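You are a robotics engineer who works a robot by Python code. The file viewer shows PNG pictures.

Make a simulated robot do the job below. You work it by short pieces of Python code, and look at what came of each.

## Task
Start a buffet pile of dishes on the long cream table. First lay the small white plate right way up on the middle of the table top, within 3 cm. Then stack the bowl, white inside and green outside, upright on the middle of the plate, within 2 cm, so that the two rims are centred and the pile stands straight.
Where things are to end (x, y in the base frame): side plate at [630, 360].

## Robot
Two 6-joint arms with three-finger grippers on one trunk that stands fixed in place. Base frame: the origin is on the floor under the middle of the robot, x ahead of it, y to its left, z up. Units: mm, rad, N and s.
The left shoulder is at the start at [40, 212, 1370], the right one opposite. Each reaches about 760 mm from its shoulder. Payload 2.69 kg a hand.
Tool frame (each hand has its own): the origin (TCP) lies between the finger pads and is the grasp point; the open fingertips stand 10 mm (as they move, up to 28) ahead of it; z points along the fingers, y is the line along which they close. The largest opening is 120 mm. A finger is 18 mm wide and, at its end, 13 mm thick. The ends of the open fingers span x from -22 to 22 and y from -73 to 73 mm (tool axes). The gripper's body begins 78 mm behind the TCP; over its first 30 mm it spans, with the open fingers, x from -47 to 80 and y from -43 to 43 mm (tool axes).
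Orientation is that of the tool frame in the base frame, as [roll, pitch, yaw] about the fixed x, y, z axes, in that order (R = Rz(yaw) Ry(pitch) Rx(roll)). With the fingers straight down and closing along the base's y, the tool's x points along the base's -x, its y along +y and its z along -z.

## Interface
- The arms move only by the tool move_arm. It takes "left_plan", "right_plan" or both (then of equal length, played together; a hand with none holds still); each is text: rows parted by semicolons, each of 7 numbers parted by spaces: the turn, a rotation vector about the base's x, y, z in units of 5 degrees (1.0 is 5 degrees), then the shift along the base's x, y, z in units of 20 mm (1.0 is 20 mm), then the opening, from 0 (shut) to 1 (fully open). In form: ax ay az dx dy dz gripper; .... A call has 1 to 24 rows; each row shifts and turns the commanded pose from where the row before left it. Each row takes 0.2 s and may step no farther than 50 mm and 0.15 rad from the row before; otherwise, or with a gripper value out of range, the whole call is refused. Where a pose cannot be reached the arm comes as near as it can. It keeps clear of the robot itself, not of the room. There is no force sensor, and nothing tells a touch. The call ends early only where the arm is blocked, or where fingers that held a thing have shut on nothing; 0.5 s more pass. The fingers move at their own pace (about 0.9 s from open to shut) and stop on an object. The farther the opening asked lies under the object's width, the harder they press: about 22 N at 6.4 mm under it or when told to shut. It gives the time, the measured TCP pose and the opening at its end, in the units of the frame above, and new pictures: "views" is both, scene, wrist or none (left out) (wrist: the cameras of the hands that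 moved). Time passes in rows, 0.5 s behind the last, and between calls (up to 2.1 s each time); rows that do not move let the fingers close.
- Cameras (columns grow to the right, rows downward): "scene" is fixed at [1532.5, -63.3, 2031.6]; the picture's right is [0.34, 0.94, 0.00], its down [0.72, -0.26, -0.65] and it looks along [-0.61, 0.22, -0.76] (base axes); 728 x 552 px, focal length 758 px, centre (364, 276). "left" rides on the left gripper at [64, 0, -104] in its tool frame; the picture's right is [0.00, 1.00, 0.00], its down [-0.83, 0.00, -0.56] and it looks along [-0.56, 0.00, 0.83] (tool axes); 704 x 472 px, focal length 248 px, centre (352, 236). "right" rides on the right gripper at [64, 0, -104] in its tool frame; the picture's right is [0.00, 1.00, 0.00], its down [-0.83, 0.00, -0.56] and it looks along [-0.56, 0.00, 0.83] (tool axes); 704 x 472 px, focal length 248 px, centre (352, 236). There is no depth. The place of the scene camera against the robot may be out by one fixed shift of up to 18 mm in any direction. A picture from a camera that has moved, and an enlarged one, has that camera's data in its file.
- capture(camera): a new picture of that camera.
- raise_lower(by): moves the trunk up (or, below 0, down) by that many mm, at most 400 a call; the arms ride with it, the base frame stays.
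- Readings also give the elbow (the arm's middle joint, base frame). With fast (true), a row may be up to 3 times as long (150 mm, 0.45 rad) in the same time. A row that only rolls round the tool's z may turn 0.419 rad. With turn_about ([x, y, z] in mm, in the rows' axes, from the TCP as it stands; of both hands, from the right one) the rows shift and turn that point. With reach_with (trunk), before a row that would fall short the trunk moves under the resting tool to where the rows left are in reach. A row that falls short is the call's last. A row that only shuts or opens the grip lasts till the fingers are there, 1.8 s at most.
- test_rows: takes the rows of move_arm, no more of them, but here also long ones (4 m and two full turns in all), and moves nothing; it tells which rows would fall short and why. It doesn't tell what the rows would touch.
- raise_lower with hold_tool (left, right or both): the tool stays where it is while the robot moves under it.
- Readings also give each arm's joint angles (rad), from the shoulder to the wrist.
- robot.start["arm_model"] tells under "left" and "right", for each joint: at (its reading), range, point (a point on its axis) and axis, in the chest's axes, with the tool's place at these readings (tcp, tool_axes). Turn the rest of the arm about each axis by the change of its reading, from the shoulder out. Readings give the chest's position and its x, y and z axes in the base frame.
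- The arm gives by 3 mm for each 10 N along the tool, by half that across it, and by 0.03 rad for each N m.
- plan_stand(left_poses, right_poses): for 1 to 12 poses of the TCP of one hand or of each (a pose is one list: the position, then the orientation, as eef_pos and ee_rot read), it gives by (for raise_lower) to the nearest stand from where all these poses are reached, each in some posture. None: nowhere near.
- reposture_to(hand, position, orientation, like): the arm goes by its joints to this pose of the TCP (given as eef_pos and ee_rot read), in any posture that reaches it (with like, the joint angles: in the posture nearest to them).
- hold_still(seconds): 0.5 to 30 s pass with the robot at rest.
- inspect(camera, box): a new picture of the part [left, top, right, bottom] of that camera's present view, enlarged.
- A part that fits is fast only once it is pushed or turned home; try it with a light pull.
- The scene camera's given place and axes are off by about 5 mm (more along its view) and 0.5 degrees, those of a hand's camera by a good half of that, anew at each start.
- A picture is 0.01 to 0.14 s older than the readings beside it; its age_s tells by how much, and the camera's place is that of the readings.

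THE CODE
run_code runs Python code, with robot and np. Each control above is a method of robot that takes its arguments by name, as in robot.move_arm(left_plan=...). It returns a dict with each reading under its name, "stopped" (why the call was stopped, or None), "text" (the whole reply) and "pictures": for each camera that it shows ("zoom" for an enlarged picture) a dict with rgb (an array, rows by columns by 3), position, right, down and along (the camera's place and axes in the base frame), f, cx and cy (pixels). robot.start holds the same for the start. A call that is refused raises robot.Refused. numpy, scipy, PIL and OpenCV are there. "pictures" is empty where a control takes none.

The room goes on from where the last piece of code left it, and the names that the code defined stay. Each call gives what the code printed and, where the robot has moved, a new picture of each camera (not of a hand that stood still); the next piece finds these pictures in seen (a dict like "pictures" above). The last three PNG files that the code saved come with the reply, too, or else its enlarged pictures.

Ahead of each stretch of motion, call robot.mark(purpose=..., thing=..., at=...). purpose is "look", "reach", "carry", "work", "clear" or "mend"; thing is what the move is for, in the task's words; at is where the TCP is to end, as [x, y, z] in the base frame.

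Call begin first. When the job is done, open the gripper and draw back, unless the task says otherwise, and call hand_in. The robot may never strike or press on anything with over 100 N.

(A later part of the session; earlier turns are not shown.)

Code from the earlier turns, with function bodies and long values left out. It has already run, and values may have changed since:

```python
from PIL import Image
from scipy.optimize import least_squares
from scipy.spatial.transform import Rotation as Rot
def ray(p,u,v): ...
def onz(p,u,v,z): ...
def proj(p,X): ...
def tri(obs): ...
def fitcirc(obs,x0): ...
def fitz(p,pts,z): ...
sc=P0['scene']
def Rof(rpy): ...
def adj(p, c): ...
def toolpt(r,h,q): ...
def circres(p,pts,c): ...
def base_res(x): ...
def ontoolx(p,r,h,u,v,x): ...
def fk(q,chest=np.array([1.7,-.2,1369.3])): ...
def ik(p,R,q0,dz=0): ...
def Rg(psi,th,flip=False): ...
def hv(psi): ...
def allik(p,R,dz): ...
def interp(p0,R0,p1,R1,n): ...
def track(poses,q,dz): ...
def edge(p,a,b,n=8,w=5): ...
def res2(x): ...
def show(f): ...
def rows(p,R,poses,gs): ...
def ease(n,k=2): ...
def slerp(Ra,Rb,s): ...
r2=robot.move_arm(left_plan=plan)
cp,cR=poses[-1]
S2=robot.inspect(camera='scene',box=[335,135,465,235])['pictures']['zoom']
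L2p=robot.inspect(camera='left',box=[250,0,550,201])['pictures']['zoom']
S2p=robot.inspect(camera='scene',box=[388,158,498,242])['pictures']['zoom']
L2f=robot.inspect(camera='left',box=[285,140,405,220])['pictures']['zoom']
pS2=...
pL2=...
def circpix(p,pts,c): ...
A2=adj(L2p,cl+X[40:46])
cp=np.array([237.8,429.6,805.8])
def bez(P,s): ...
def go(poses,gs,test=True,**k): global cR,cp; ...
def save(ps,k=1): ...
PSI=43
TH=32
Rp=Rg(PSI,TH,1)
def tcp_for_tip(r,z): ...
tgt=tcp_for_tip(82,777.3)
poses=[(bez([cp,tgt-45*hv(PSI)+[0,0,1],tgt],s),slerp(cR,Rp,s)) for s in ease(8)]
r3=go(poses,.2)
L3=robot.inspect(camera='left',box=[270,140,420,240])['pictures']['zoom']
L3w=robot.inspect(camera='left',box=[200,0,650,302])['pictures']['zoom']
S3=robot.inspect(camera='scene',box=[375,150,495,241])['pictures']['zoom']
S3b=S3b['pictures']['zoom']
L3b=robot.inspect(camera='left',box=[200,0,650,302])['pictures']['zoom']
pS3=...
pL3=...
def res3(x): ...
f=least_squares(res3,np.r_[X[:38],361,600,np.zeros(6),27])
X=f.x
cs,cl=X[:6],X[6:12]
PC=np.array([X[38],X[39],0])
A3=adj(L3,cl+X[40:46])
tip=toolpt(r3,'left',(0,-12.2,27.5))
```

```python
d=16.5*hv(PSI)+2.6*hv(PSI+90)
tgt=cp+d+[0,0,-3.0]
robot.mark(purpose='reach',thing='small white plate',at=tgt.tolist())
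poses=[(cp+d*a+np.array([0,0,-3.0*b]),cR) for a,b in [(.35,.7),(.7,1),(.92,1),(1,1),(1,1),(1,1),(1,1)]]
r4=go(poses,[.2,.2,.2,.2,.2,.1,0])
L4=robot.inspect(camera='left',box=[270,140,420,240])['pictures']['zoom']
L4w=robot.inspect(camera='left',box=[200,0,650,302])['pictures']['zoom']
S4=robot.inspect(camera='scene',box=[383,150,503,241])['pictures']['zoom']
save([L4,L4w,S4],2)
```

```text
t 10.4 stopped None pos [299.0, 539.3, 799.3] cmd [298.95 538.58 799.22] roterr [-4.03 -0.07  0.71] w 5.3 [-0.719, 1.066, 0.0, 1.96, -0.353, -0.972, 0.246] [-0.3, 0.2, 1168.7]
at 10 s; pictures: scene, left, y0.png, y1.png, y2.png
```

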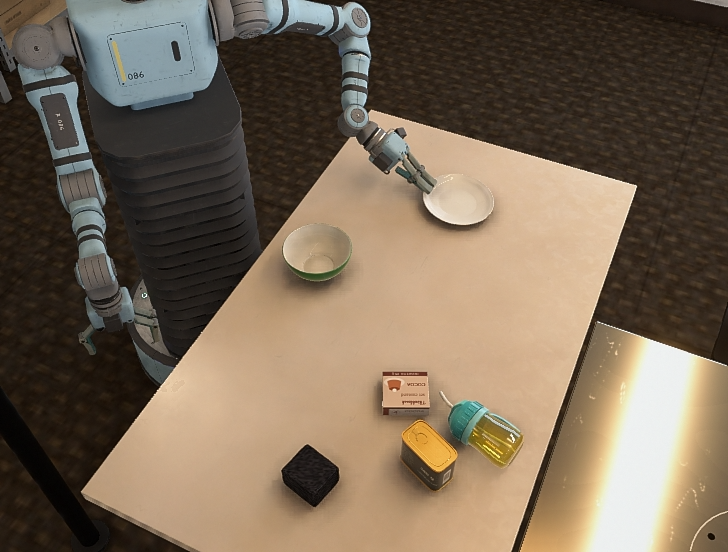

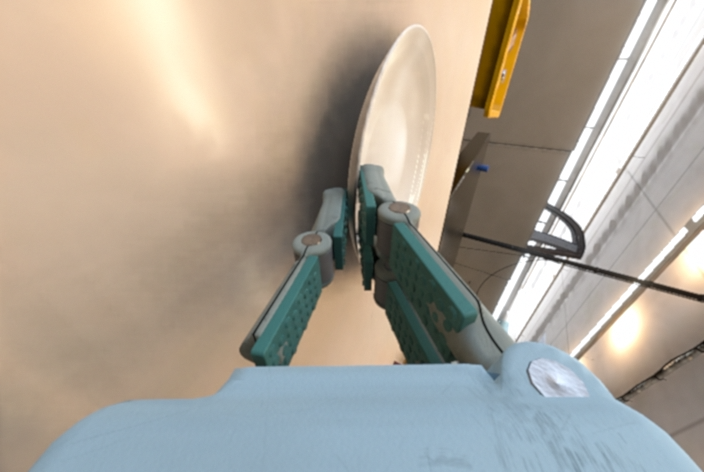

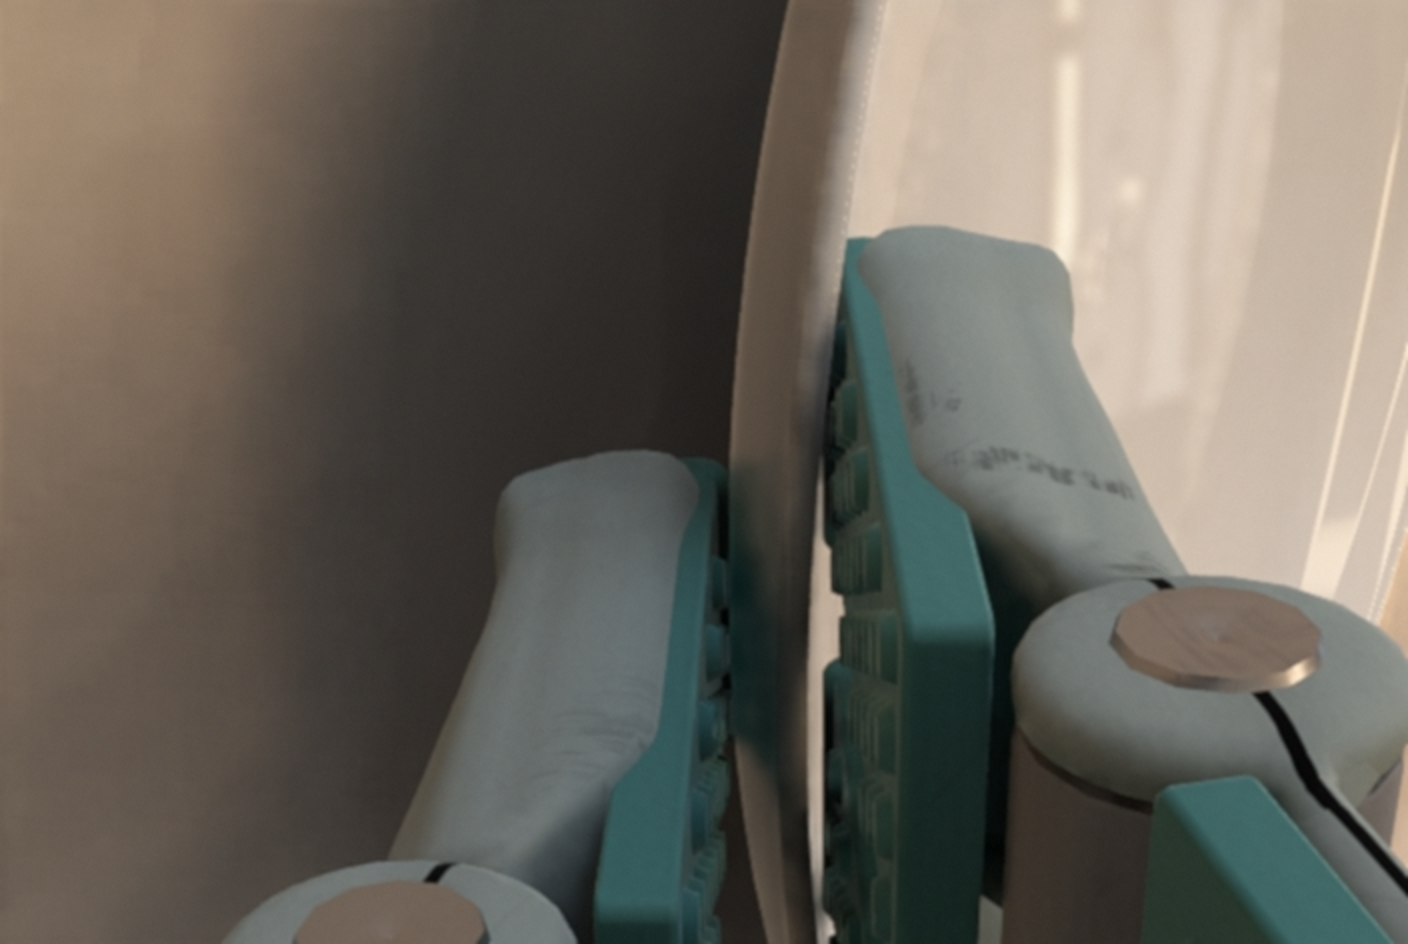

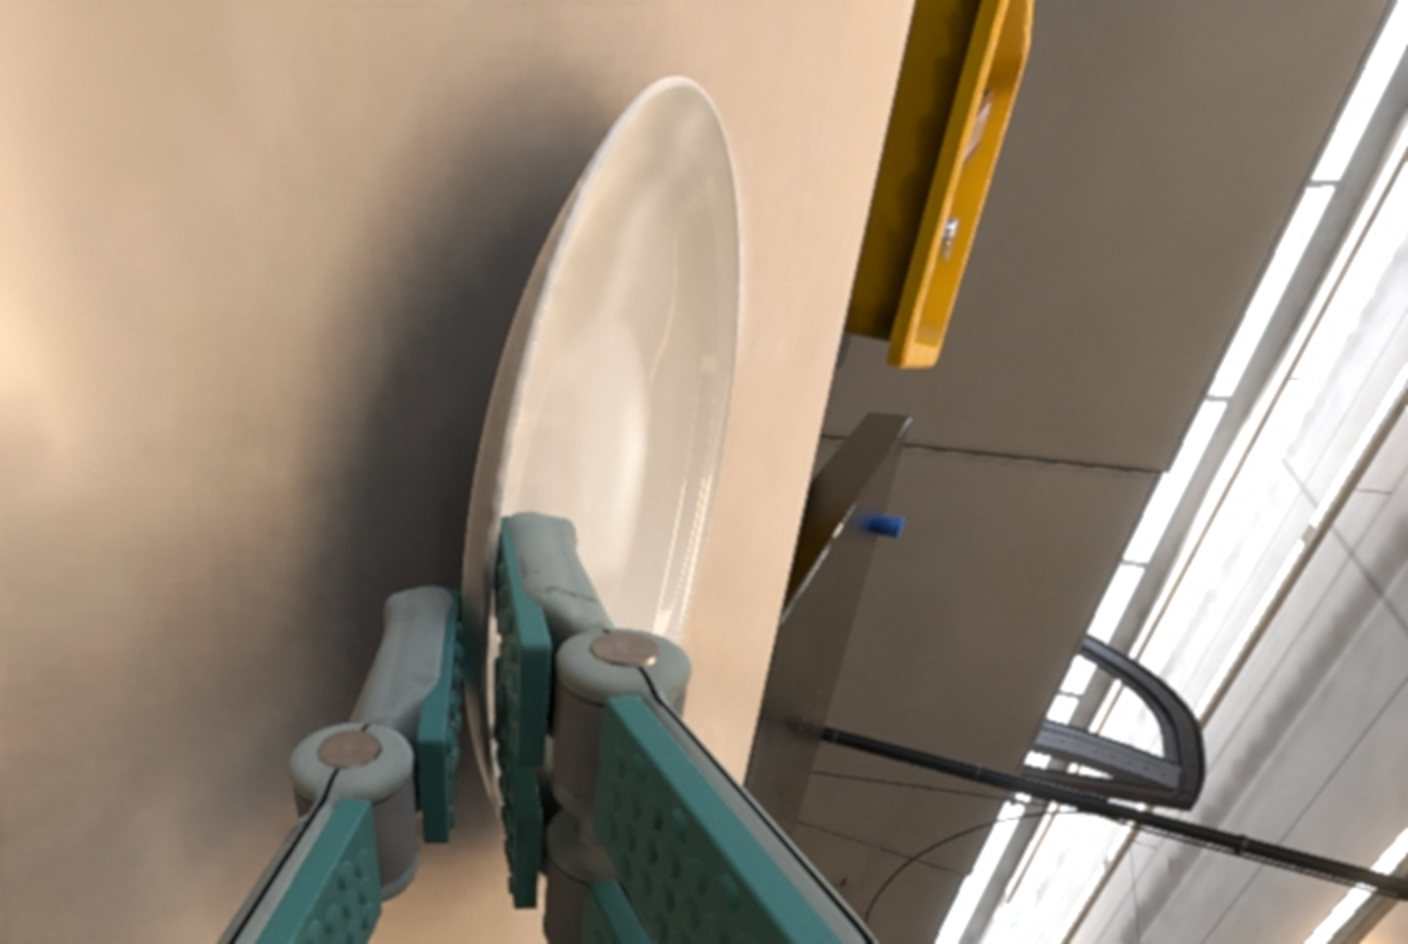

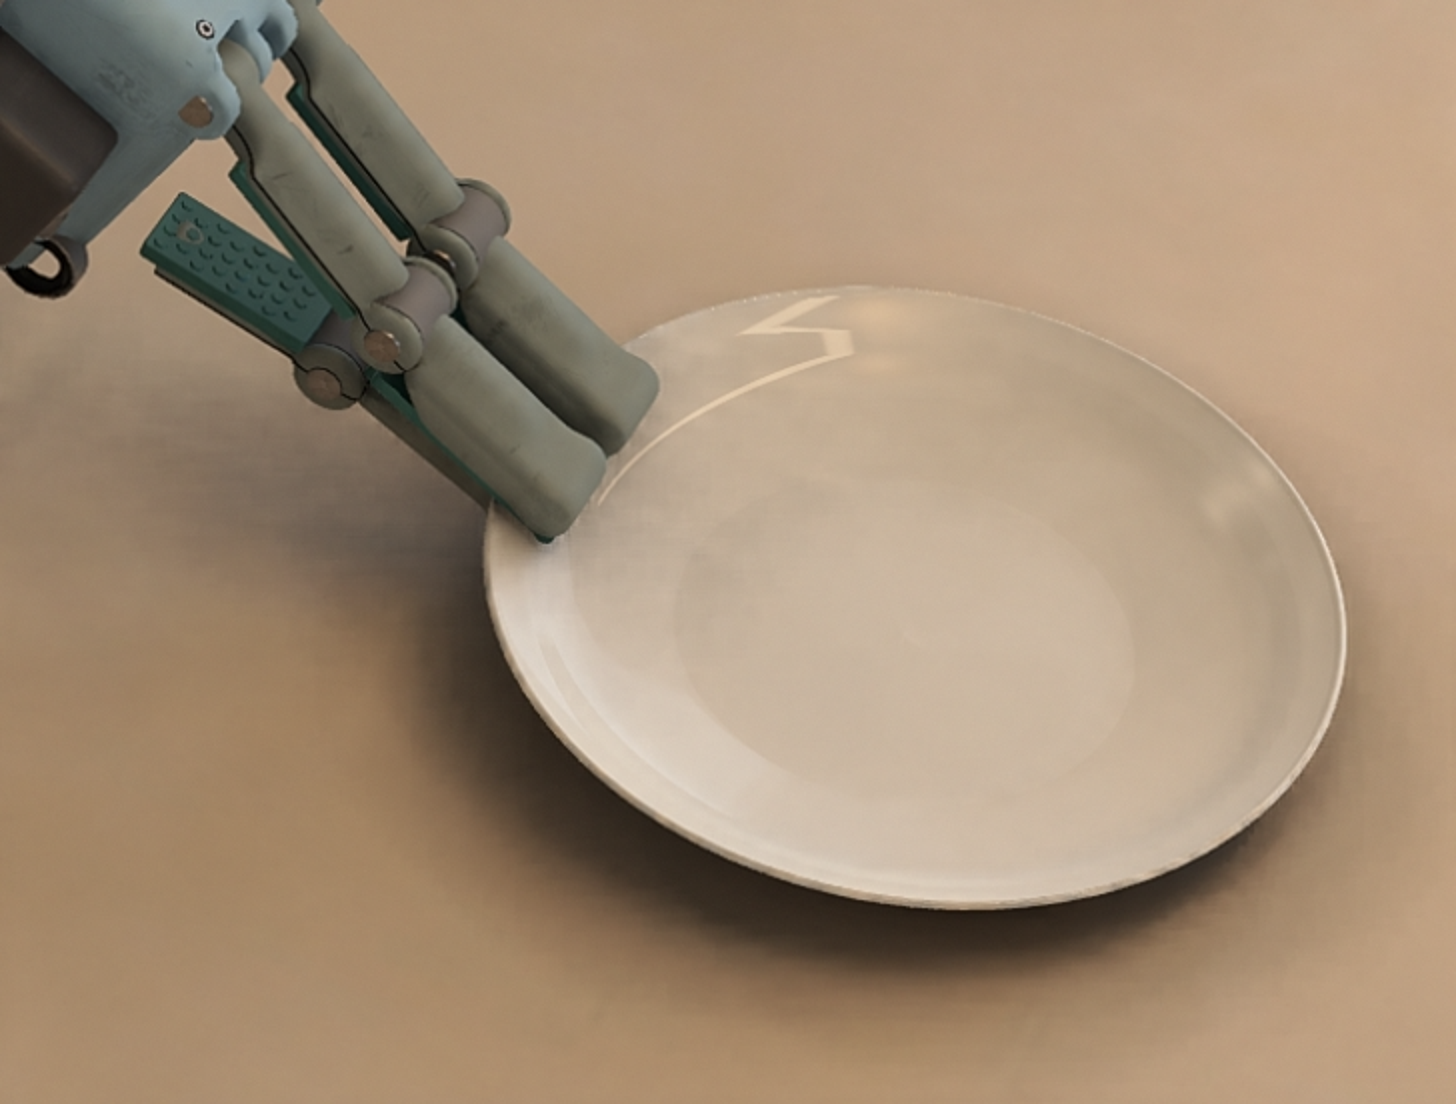

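```python
robot.mark(purpose='carry',thing='small white plate',at=[538,376,792])
Rl=Rg(41,27,1);tgt=cp+np.array([8,-5,26.])
poses=[(bez([cp,cp+[0,0,20],tgt],s),slerp(cR,Rl,s)) for s in ease(5)]
r5=go(poses,0)
L5=robot.inspect(camera='left',box=[270,140,420,240])['pictures']['zoom']
L5w=robot.inspect(camera='left',box=[200,0,650,302])['pictures']['zoom']
S5=robot.inspect(camera='scene',box=[383,146,503,237])['pictures']['zoom']
save([L5,L5w,S5],2)
```

```text
t 11.8 stopped None pos [307.3, 534.0, 827.4] cmd [306.95 533.58 825.22] roterr [-2.8   0.17 -1.38] w 5.9 [-0.773, 1.131, 0.0, 2.025, -0.457, -1.03, 0.347] [-0.3, 0.4, 1168.7]
at 12 s; pictures: scene, left, y0.png, y1.png, y2.png
```

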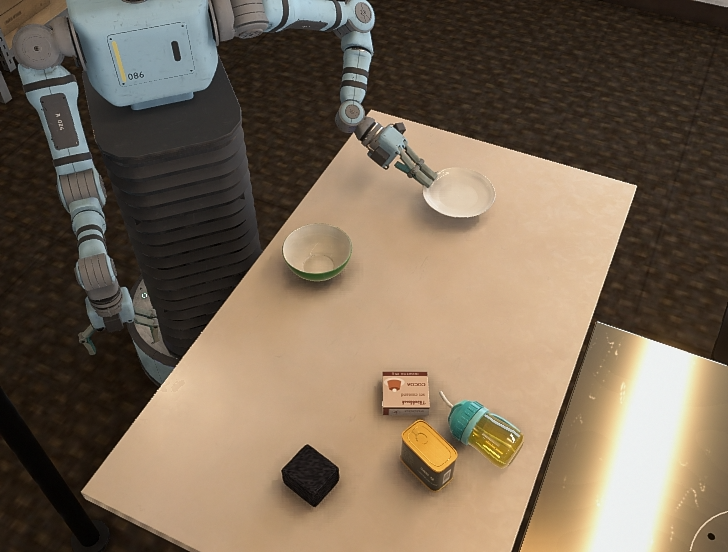

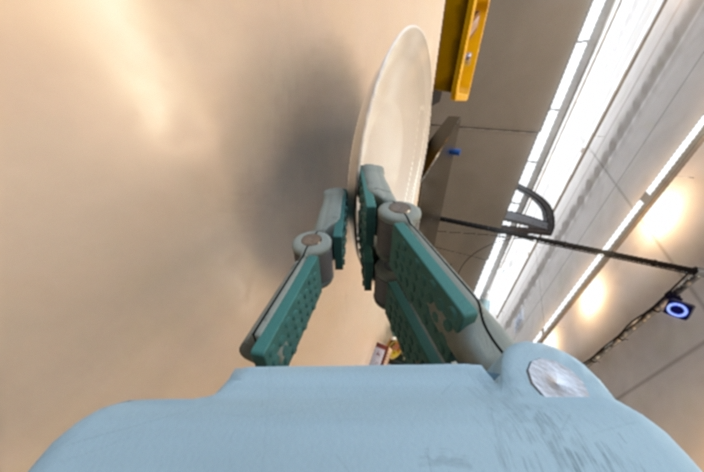

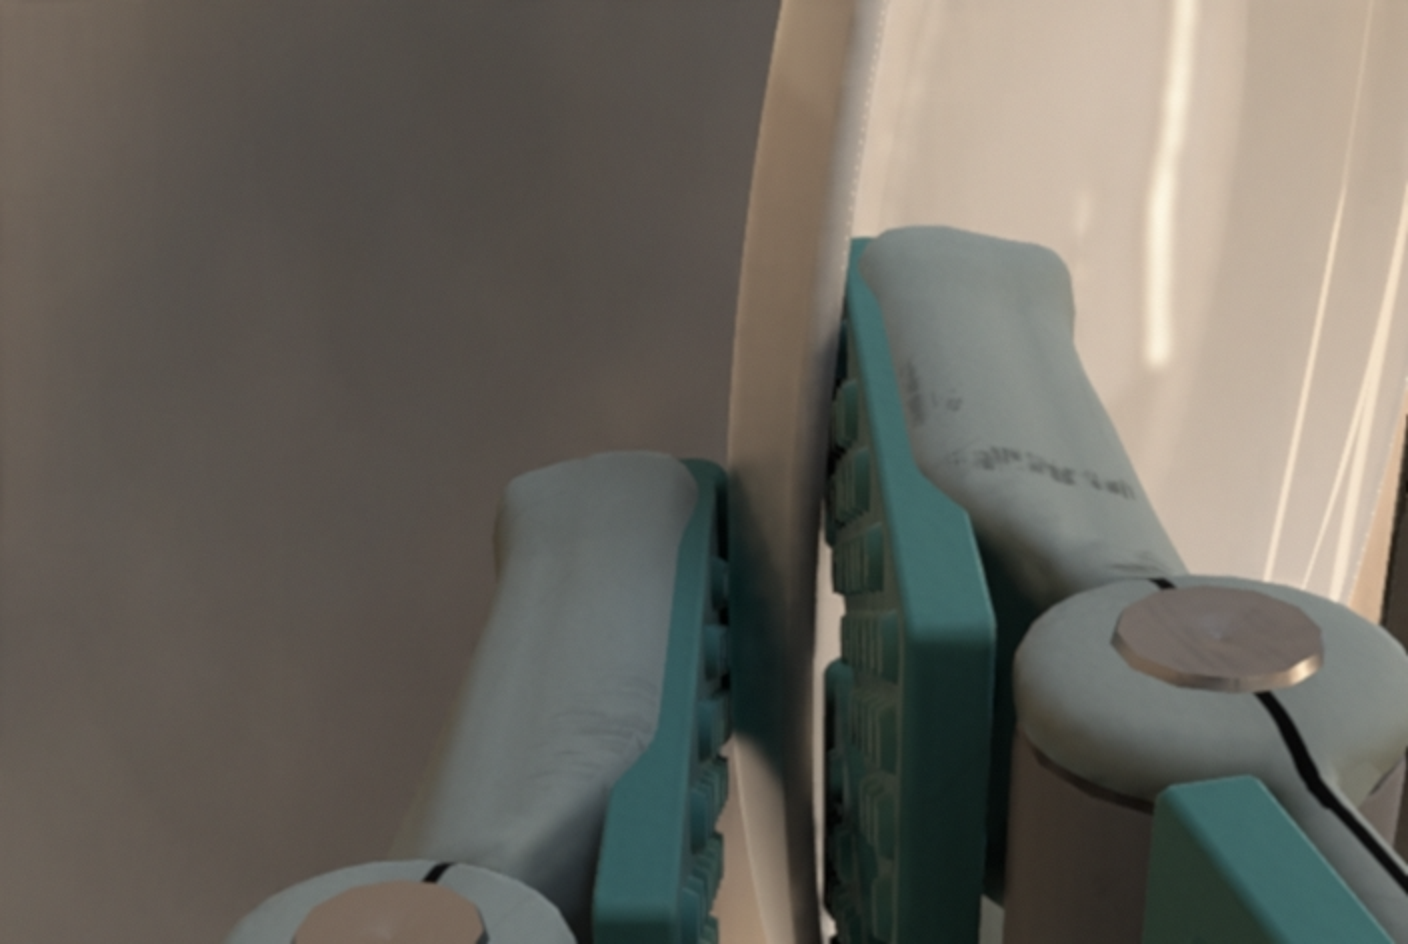

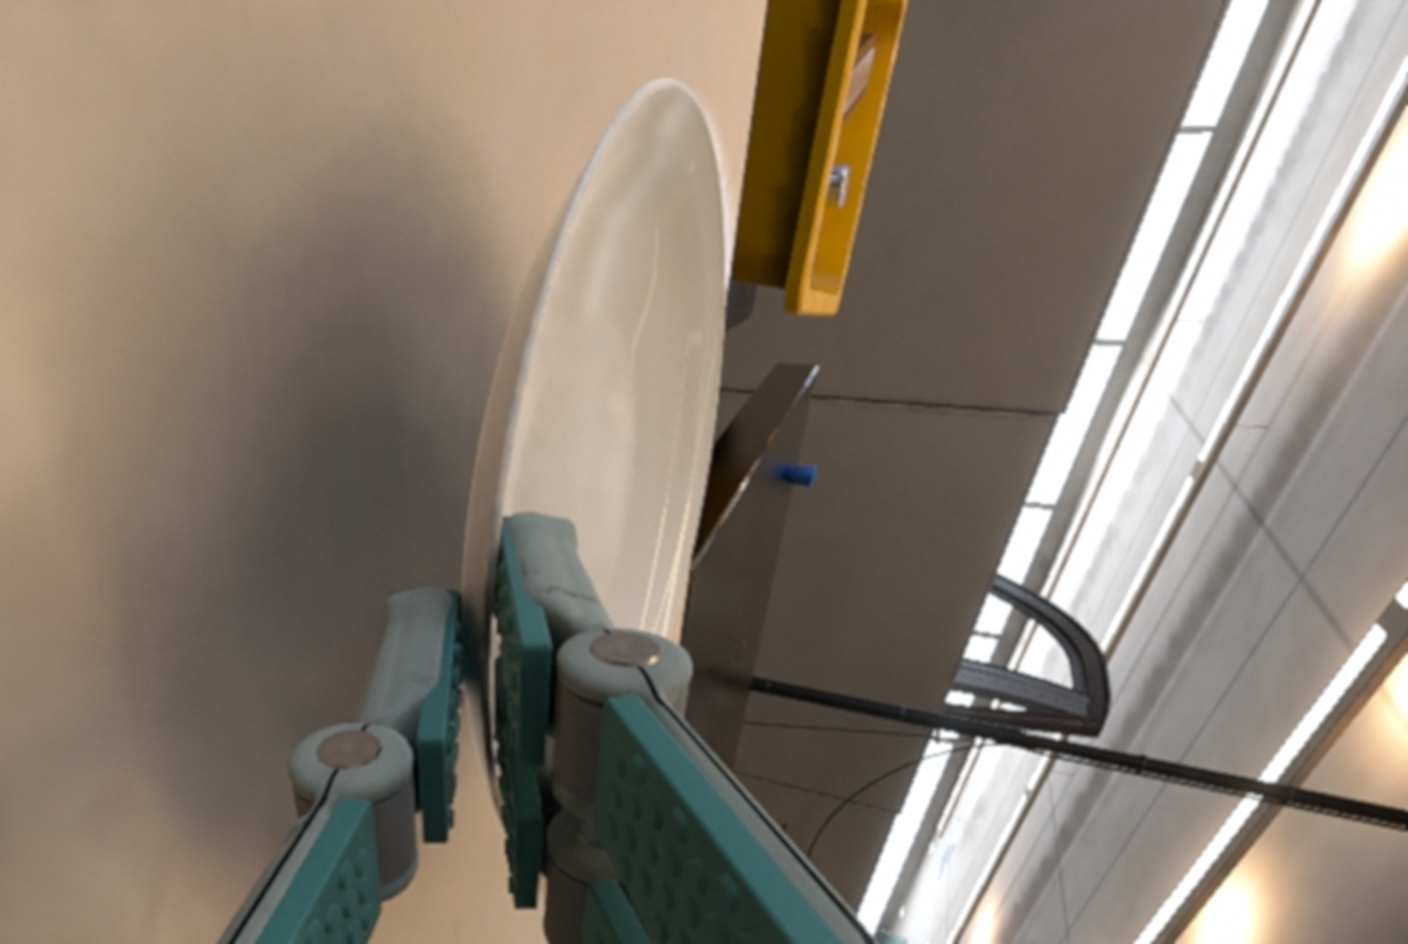

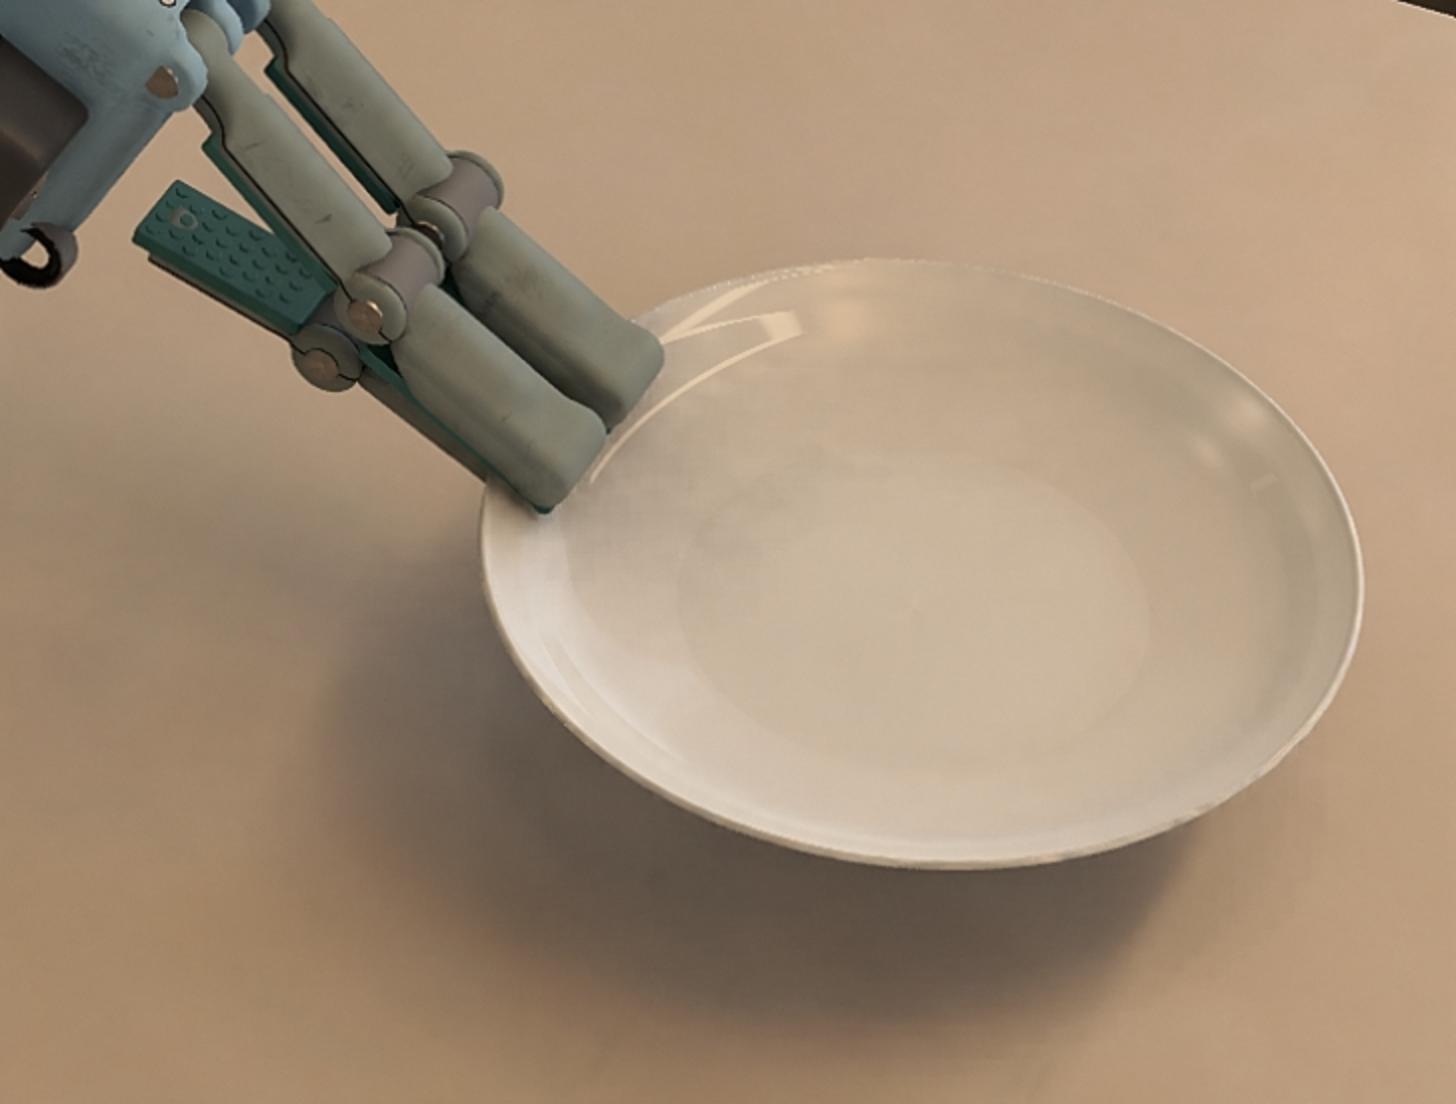

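```python
def circ3(c,rad,n=721):
    a=np.linspace(0,2*np.pi,n);R=Rot.from_rotvec([c[3],c[4],0]).as_matrix()
    return c[:3]+np.stack([rad*np.cos(a),rad*np.sin(a),0*a],1)@R.T
def pixd(p,pts,W):
    P=proj(p,W);out=[]
    for q in pts:
        i=min(np.argmin(np.linalg.norm(P-q,axis=1)),len(P)-2);d=P[i+1]-P[i];d/=np.linalg.norm(d);e=q-P[i];out.append(d[0]*e[1]-d[1]*e[0])
    return np.array(out)
def fit3(obs,c0,rad):
    r=least_squares(lambda c:np.concatenate([pixd(p,np.array(pts,float),circ3(c,rad)) for p,pts in obs]),np.r_[c0,0,0],x_scale=[1,1,1,.01,.01])
    return r.x,Rot.from_rotvec([r.x[3],r.x[4],0]).apply([0,0,1]),r.fun.std()
pS5=np.array([(480,545),(700,287),(880,258),(1020,273),(1150,318),(1260,390),(1335,485),(1364,590),(1335,705),(1240,795),(1110,851),(950,870),(800,852),(660,795),(540,697)])/2
pL5=np.array([(665,78),(630,100),(580,180),(540,270),(510,400),(499,500),(693,560),(715,430),(728,300),(724,180),(700,105)])/2
c5,n5,e=fit3([(adj(S5,cs),pS5),(adj(L5w,cl),pL5)],[378,596,820],84.6)
print(c5,e,'tilt fwd,side',np.degrees([n5@hv(41),n5@hv(131)]))
off=c5[:3]-np.array(r5['left_eef_pos']);print(off@hv(41),off@hv(131),off[2])
def carry(pe,te,ze,n=18):
    c0=cp+off;c1=np.array([630,361,ze]);out=[]
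    ot=cR.T@off
    for s in ease(n,3):
        R=Rg(41+(pe-41)*s,27+(te-27)*s,1);c=c0+(c1-c0)*s+np.array([0,0,22*np.sin(np.pi*s)])
        out.append((c-R@ot,R))
    return out
poses=carry(-10,27,795)
Q,E,EL=track(poses,r5['left_joint angles'],-200);print(Q,E.max())
BC=X[22:24]
def bowlclear(p,R):
    pts=np.array([(x,y,z) for x in(-55,80) for y in(-45,0,45) for z in(-78,-110,-150,-200)]+[(x,y,z) for x in (-24,24) for y in (-30,30) for z in (28,-30)])
    W=p+pts@R.T;return (np.linalg.norm(W[:,:2]-BC,axis=1)-75).min()
print([round(bowlclear(*p)) for p in poses]);print(robot.test_rows(left_plan=rows(cp,cR,poses,0))['text'])
```

```text
[379.08 595.01 822.84  -0.    -0.  ] 1.2881004860036782 tilt fwd,side [-0.02  0.05]
94.19461691347425 -1.0477141739659834 -4.55536203222357
[[-0.77  1.13  0.    2.02 -0.46 -1.03  0.35]
 [-0.77  1.12  0.    2.02 -0.47 -1.02  0.34]
 [-0.75  1.12  0.    2.03 -0.46 -1.    0.31]
 [-0.73  1.11  0.    2.03 -0.46 -0.96  0.26]
 [-0.69  1.09  0.    2.03 -0.44 -0.9   0.19]
 [-0.65  1.07  0.    2.02 -0.41 -0.85  0.11]
 [-0.6   1.04  0.    2.01 -0.38 -0.78  0.02]
 [-0.54  1.01  0.    1.99 -0.32 -0.72 -0.09]
 [-0.48  0.97  0.    1.96 -0.25 -0.66 -0.23]
 [-0.41  0.93  0.    1.92 -0.15 -0.59 -0.39]
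 [-0.34  0.88  0.    1.88 -0.03 -0.54 -0.58]
 [-0.27  0.83  0.    1.82  0.12 -0.49 -0.8 ]
 [-0.2   0.78  0.    1.76  0.3  -0.46 -1.05]
 [-0.12  0.73  0.    1.69  0.49 -0.45 -1.31]
 [-0.05  0.68  0.    1.61  0.69 -0.45 -1.58]
 [ 0.04  0.63  0.    1.51  0.87 -0.47 -1.84]
 [ 0.1   0.6   0.    1.43  0.99 -0.5  -2.02]
 [ 0.14  0.58  0.    1.37  1.07 -0.52 -2.14]
 [ 0.16  0.57  0.    1.34  1.1  -0.53 -2.19]] 3.437175344479632e-11
[189, 183, 174, 161, 147, 134, 121, 109, 97, 85, 73, 63, 53, 45, 38, 35, 33, 32]
every row is in reach
at 12 s; pictures: scene
```

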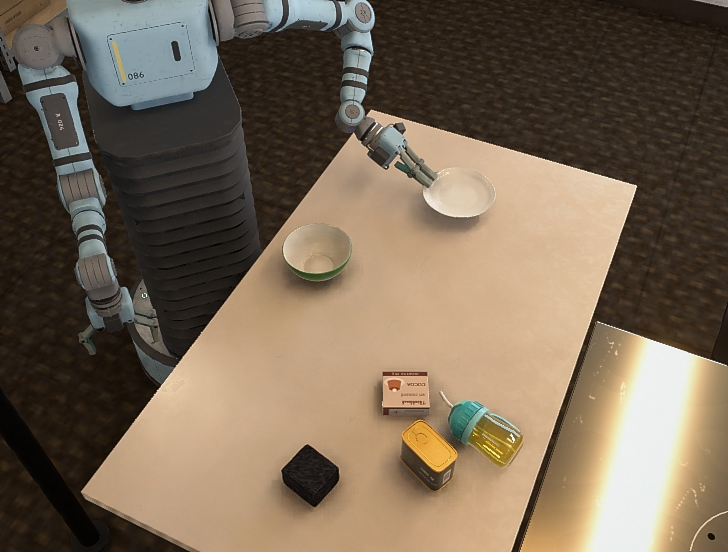

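```python
poses=carry(-12,27.5,799)
robot.mark(purpose='carry',thing='small white plate',at=[539,380,797])
r6=go(poses,0)
L6=robot.inspect(camera='left',box=[270,140,420,240])['pictures']['zoom']
L6w=robot.inspect(camera='left',box=[200,0,650,302])['pictures']['zoom']
u,v=proj(adj(sc,cs),[630,361,790])[0];BX=[int(u)-72,int(v)-62,int(u)+68,int(v)+44]
S6=robot.inspect(camera='scene',box=BX)['pictures']['zoom']
save([L6,L6w,S6],2)
```

```text
t 15.8 stopped None pos [540.0, 382.6, 804.1] cmd [538.12 381.6  804.38] roterr [ 4.94 -0.81  0.64] w 5.9 [0.194, 0.586, 0.0, 1.314, 1.168, -0.567, -2.26] [0.1, 0.3, 1168.7]
at 16 s; pictures: scene, left, y0.png, y1.png, y2.png
```

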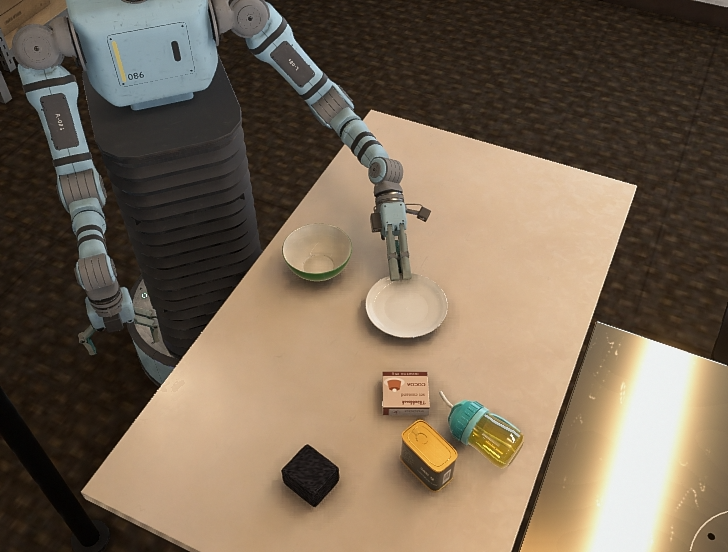

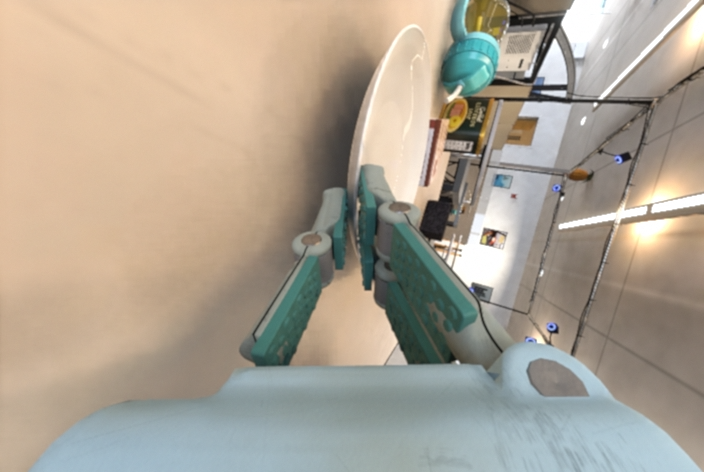

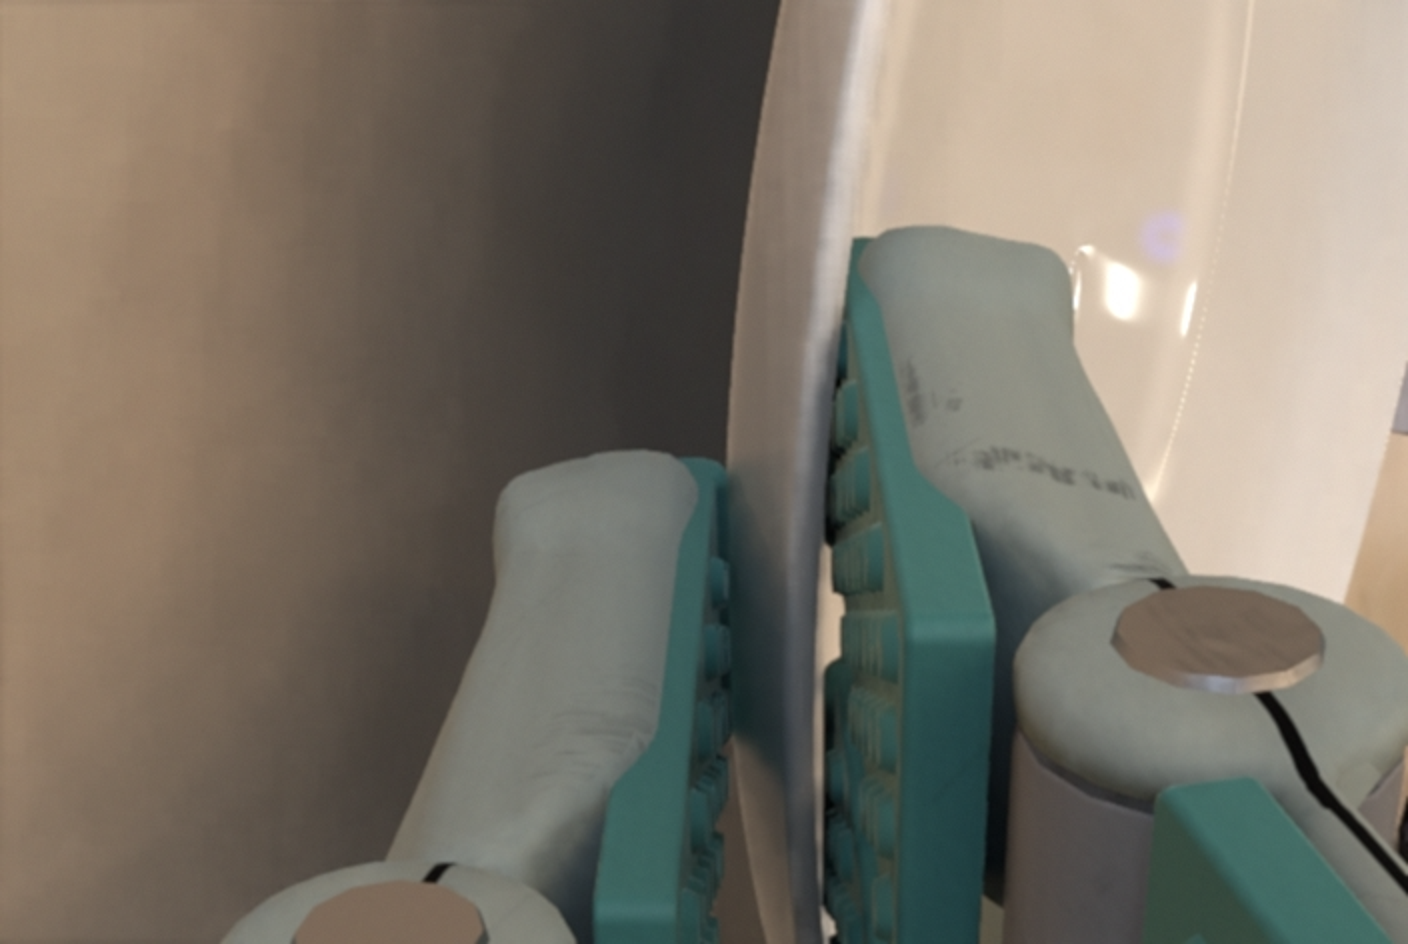

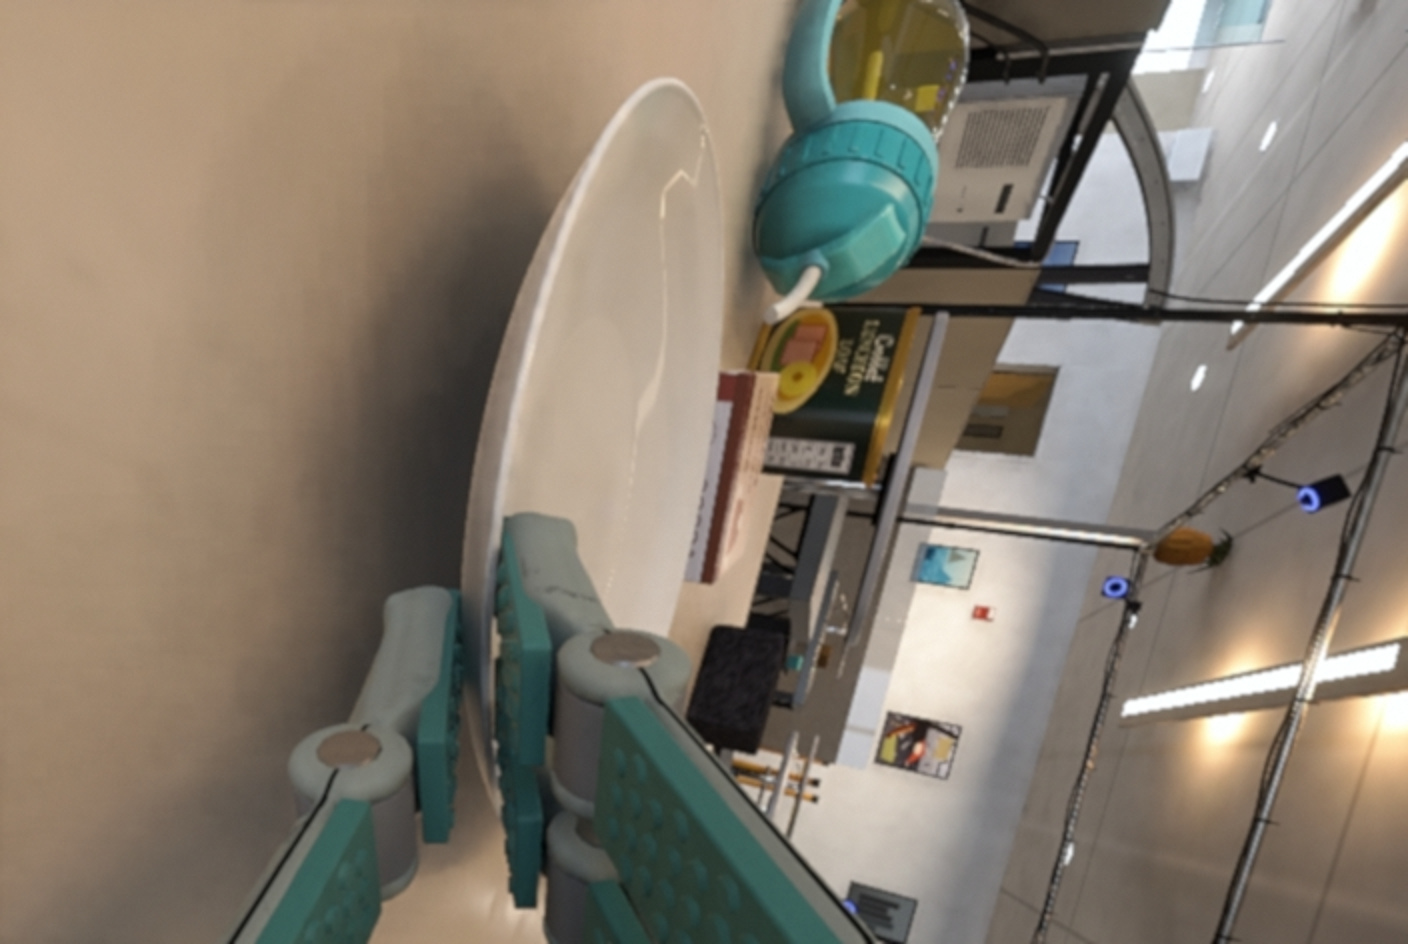

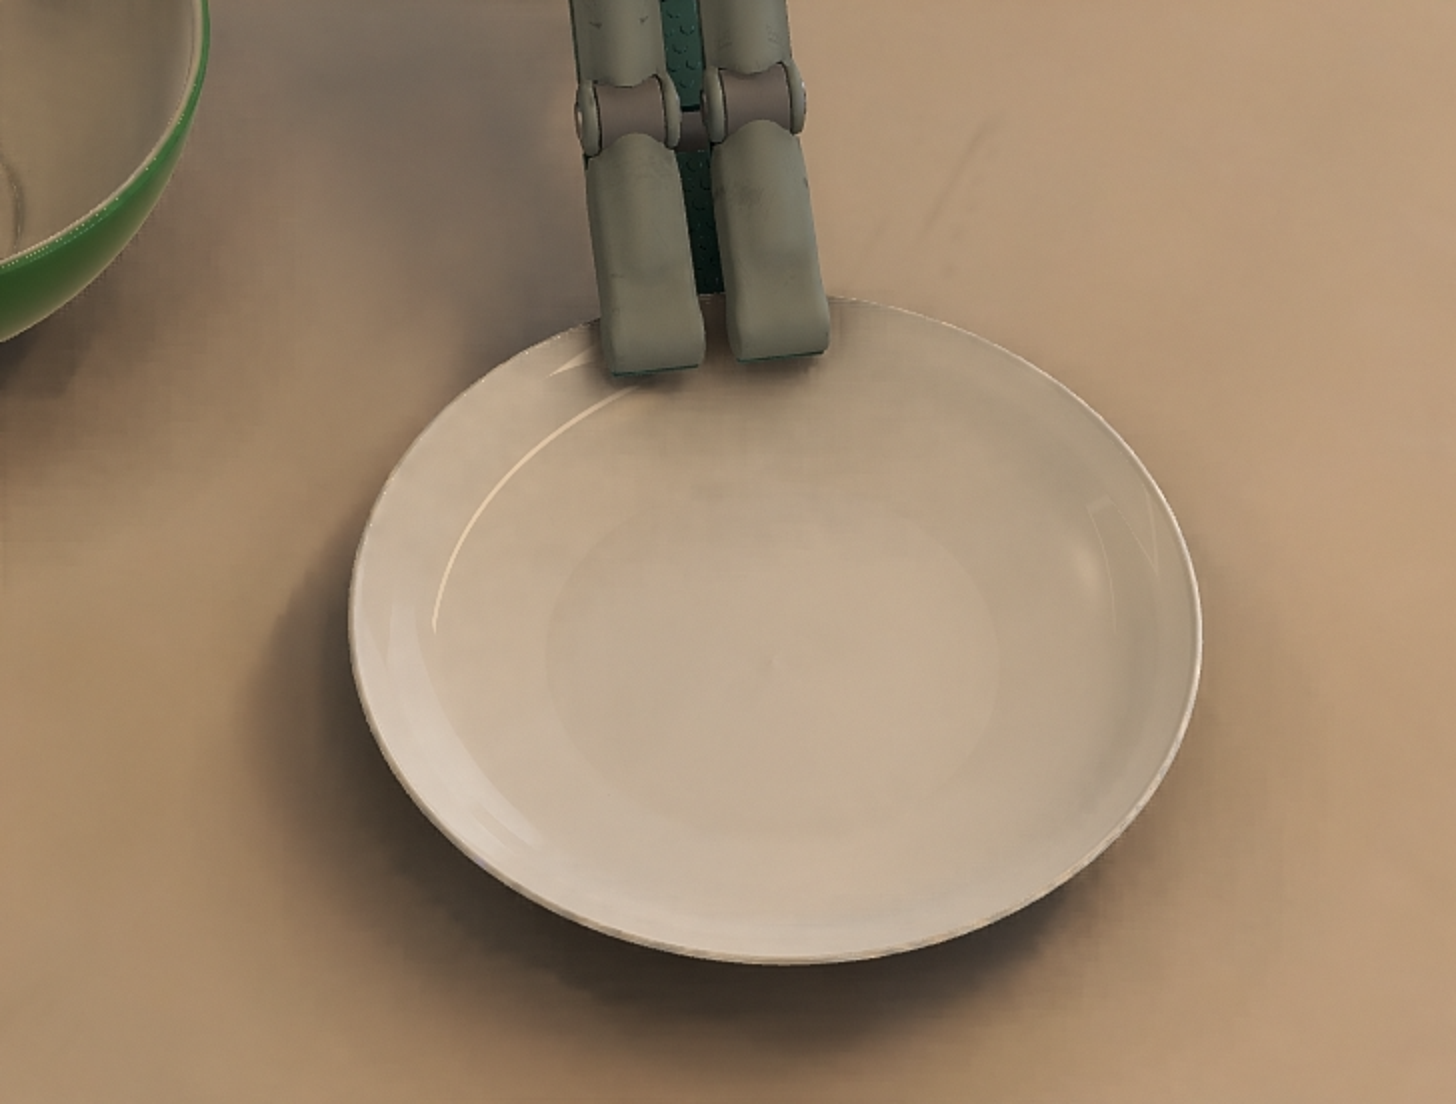

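```python
Rd=Rg(-12,31,1);tgt=np.array([538.1,380.2,797.9])
robot.mark(purpose='carry',thing='small white plate',at=tgt.tolist())
poses=[(cp+(tgt-cp)*s,slerp(cR,Rd,s)) for s in (.35,.7,.9,1)]
r7=go(poses,0)
back=cp-27*hv(-12)+[0,0,4]
robot.mark(purpose='clear',thing='small white plate',at=back.tolist())
poses=[(cp,cR),(cp,cR),(cp,cR),(cp-6*hv(-12),cR),(cp-16*hv(-12)+[0,0,1],cR),(back,cR)]
r8=go(poses,[.11,.165,.165,.165,.165,.165],test=False)
L8w=robot.inspect(camera='left',box=[200,0,650,302])['pictures']['zoom']
S8=robot.inspect(camera='scene',box=BX)['pictures']['zoom']
Zb8=robot.inspect(camera='scene',box=[262,210,372,294])['pictures']['zoom']
save([L8w,S8,Zb8],2)
```

```text
t 17.0 stopped None pos [537.6, 380.6, 797.7] cmd [538.1 380.2 797.9] roterr [-0.43 -6.91  3.64] w 5.9 [0.208, 0.576, 0.0, 1.318, 1.084, -0.62, -2.189] [0.1, 0.2, 1168.7]
t 19.1 stopped None pos [511.9, 386.3, 801.9] cmd [511.69 385.81 801.9 ] roterr [1.63 2.88 3.64] w 20.1 [0.096, 0.653, 0.0, 1.443, 1.082, -0.602, -2.086] [-0.3, -0.0, 1168.7]
at 19 s; pictures: scene, left, y0.png, y1.png, y2.png
```

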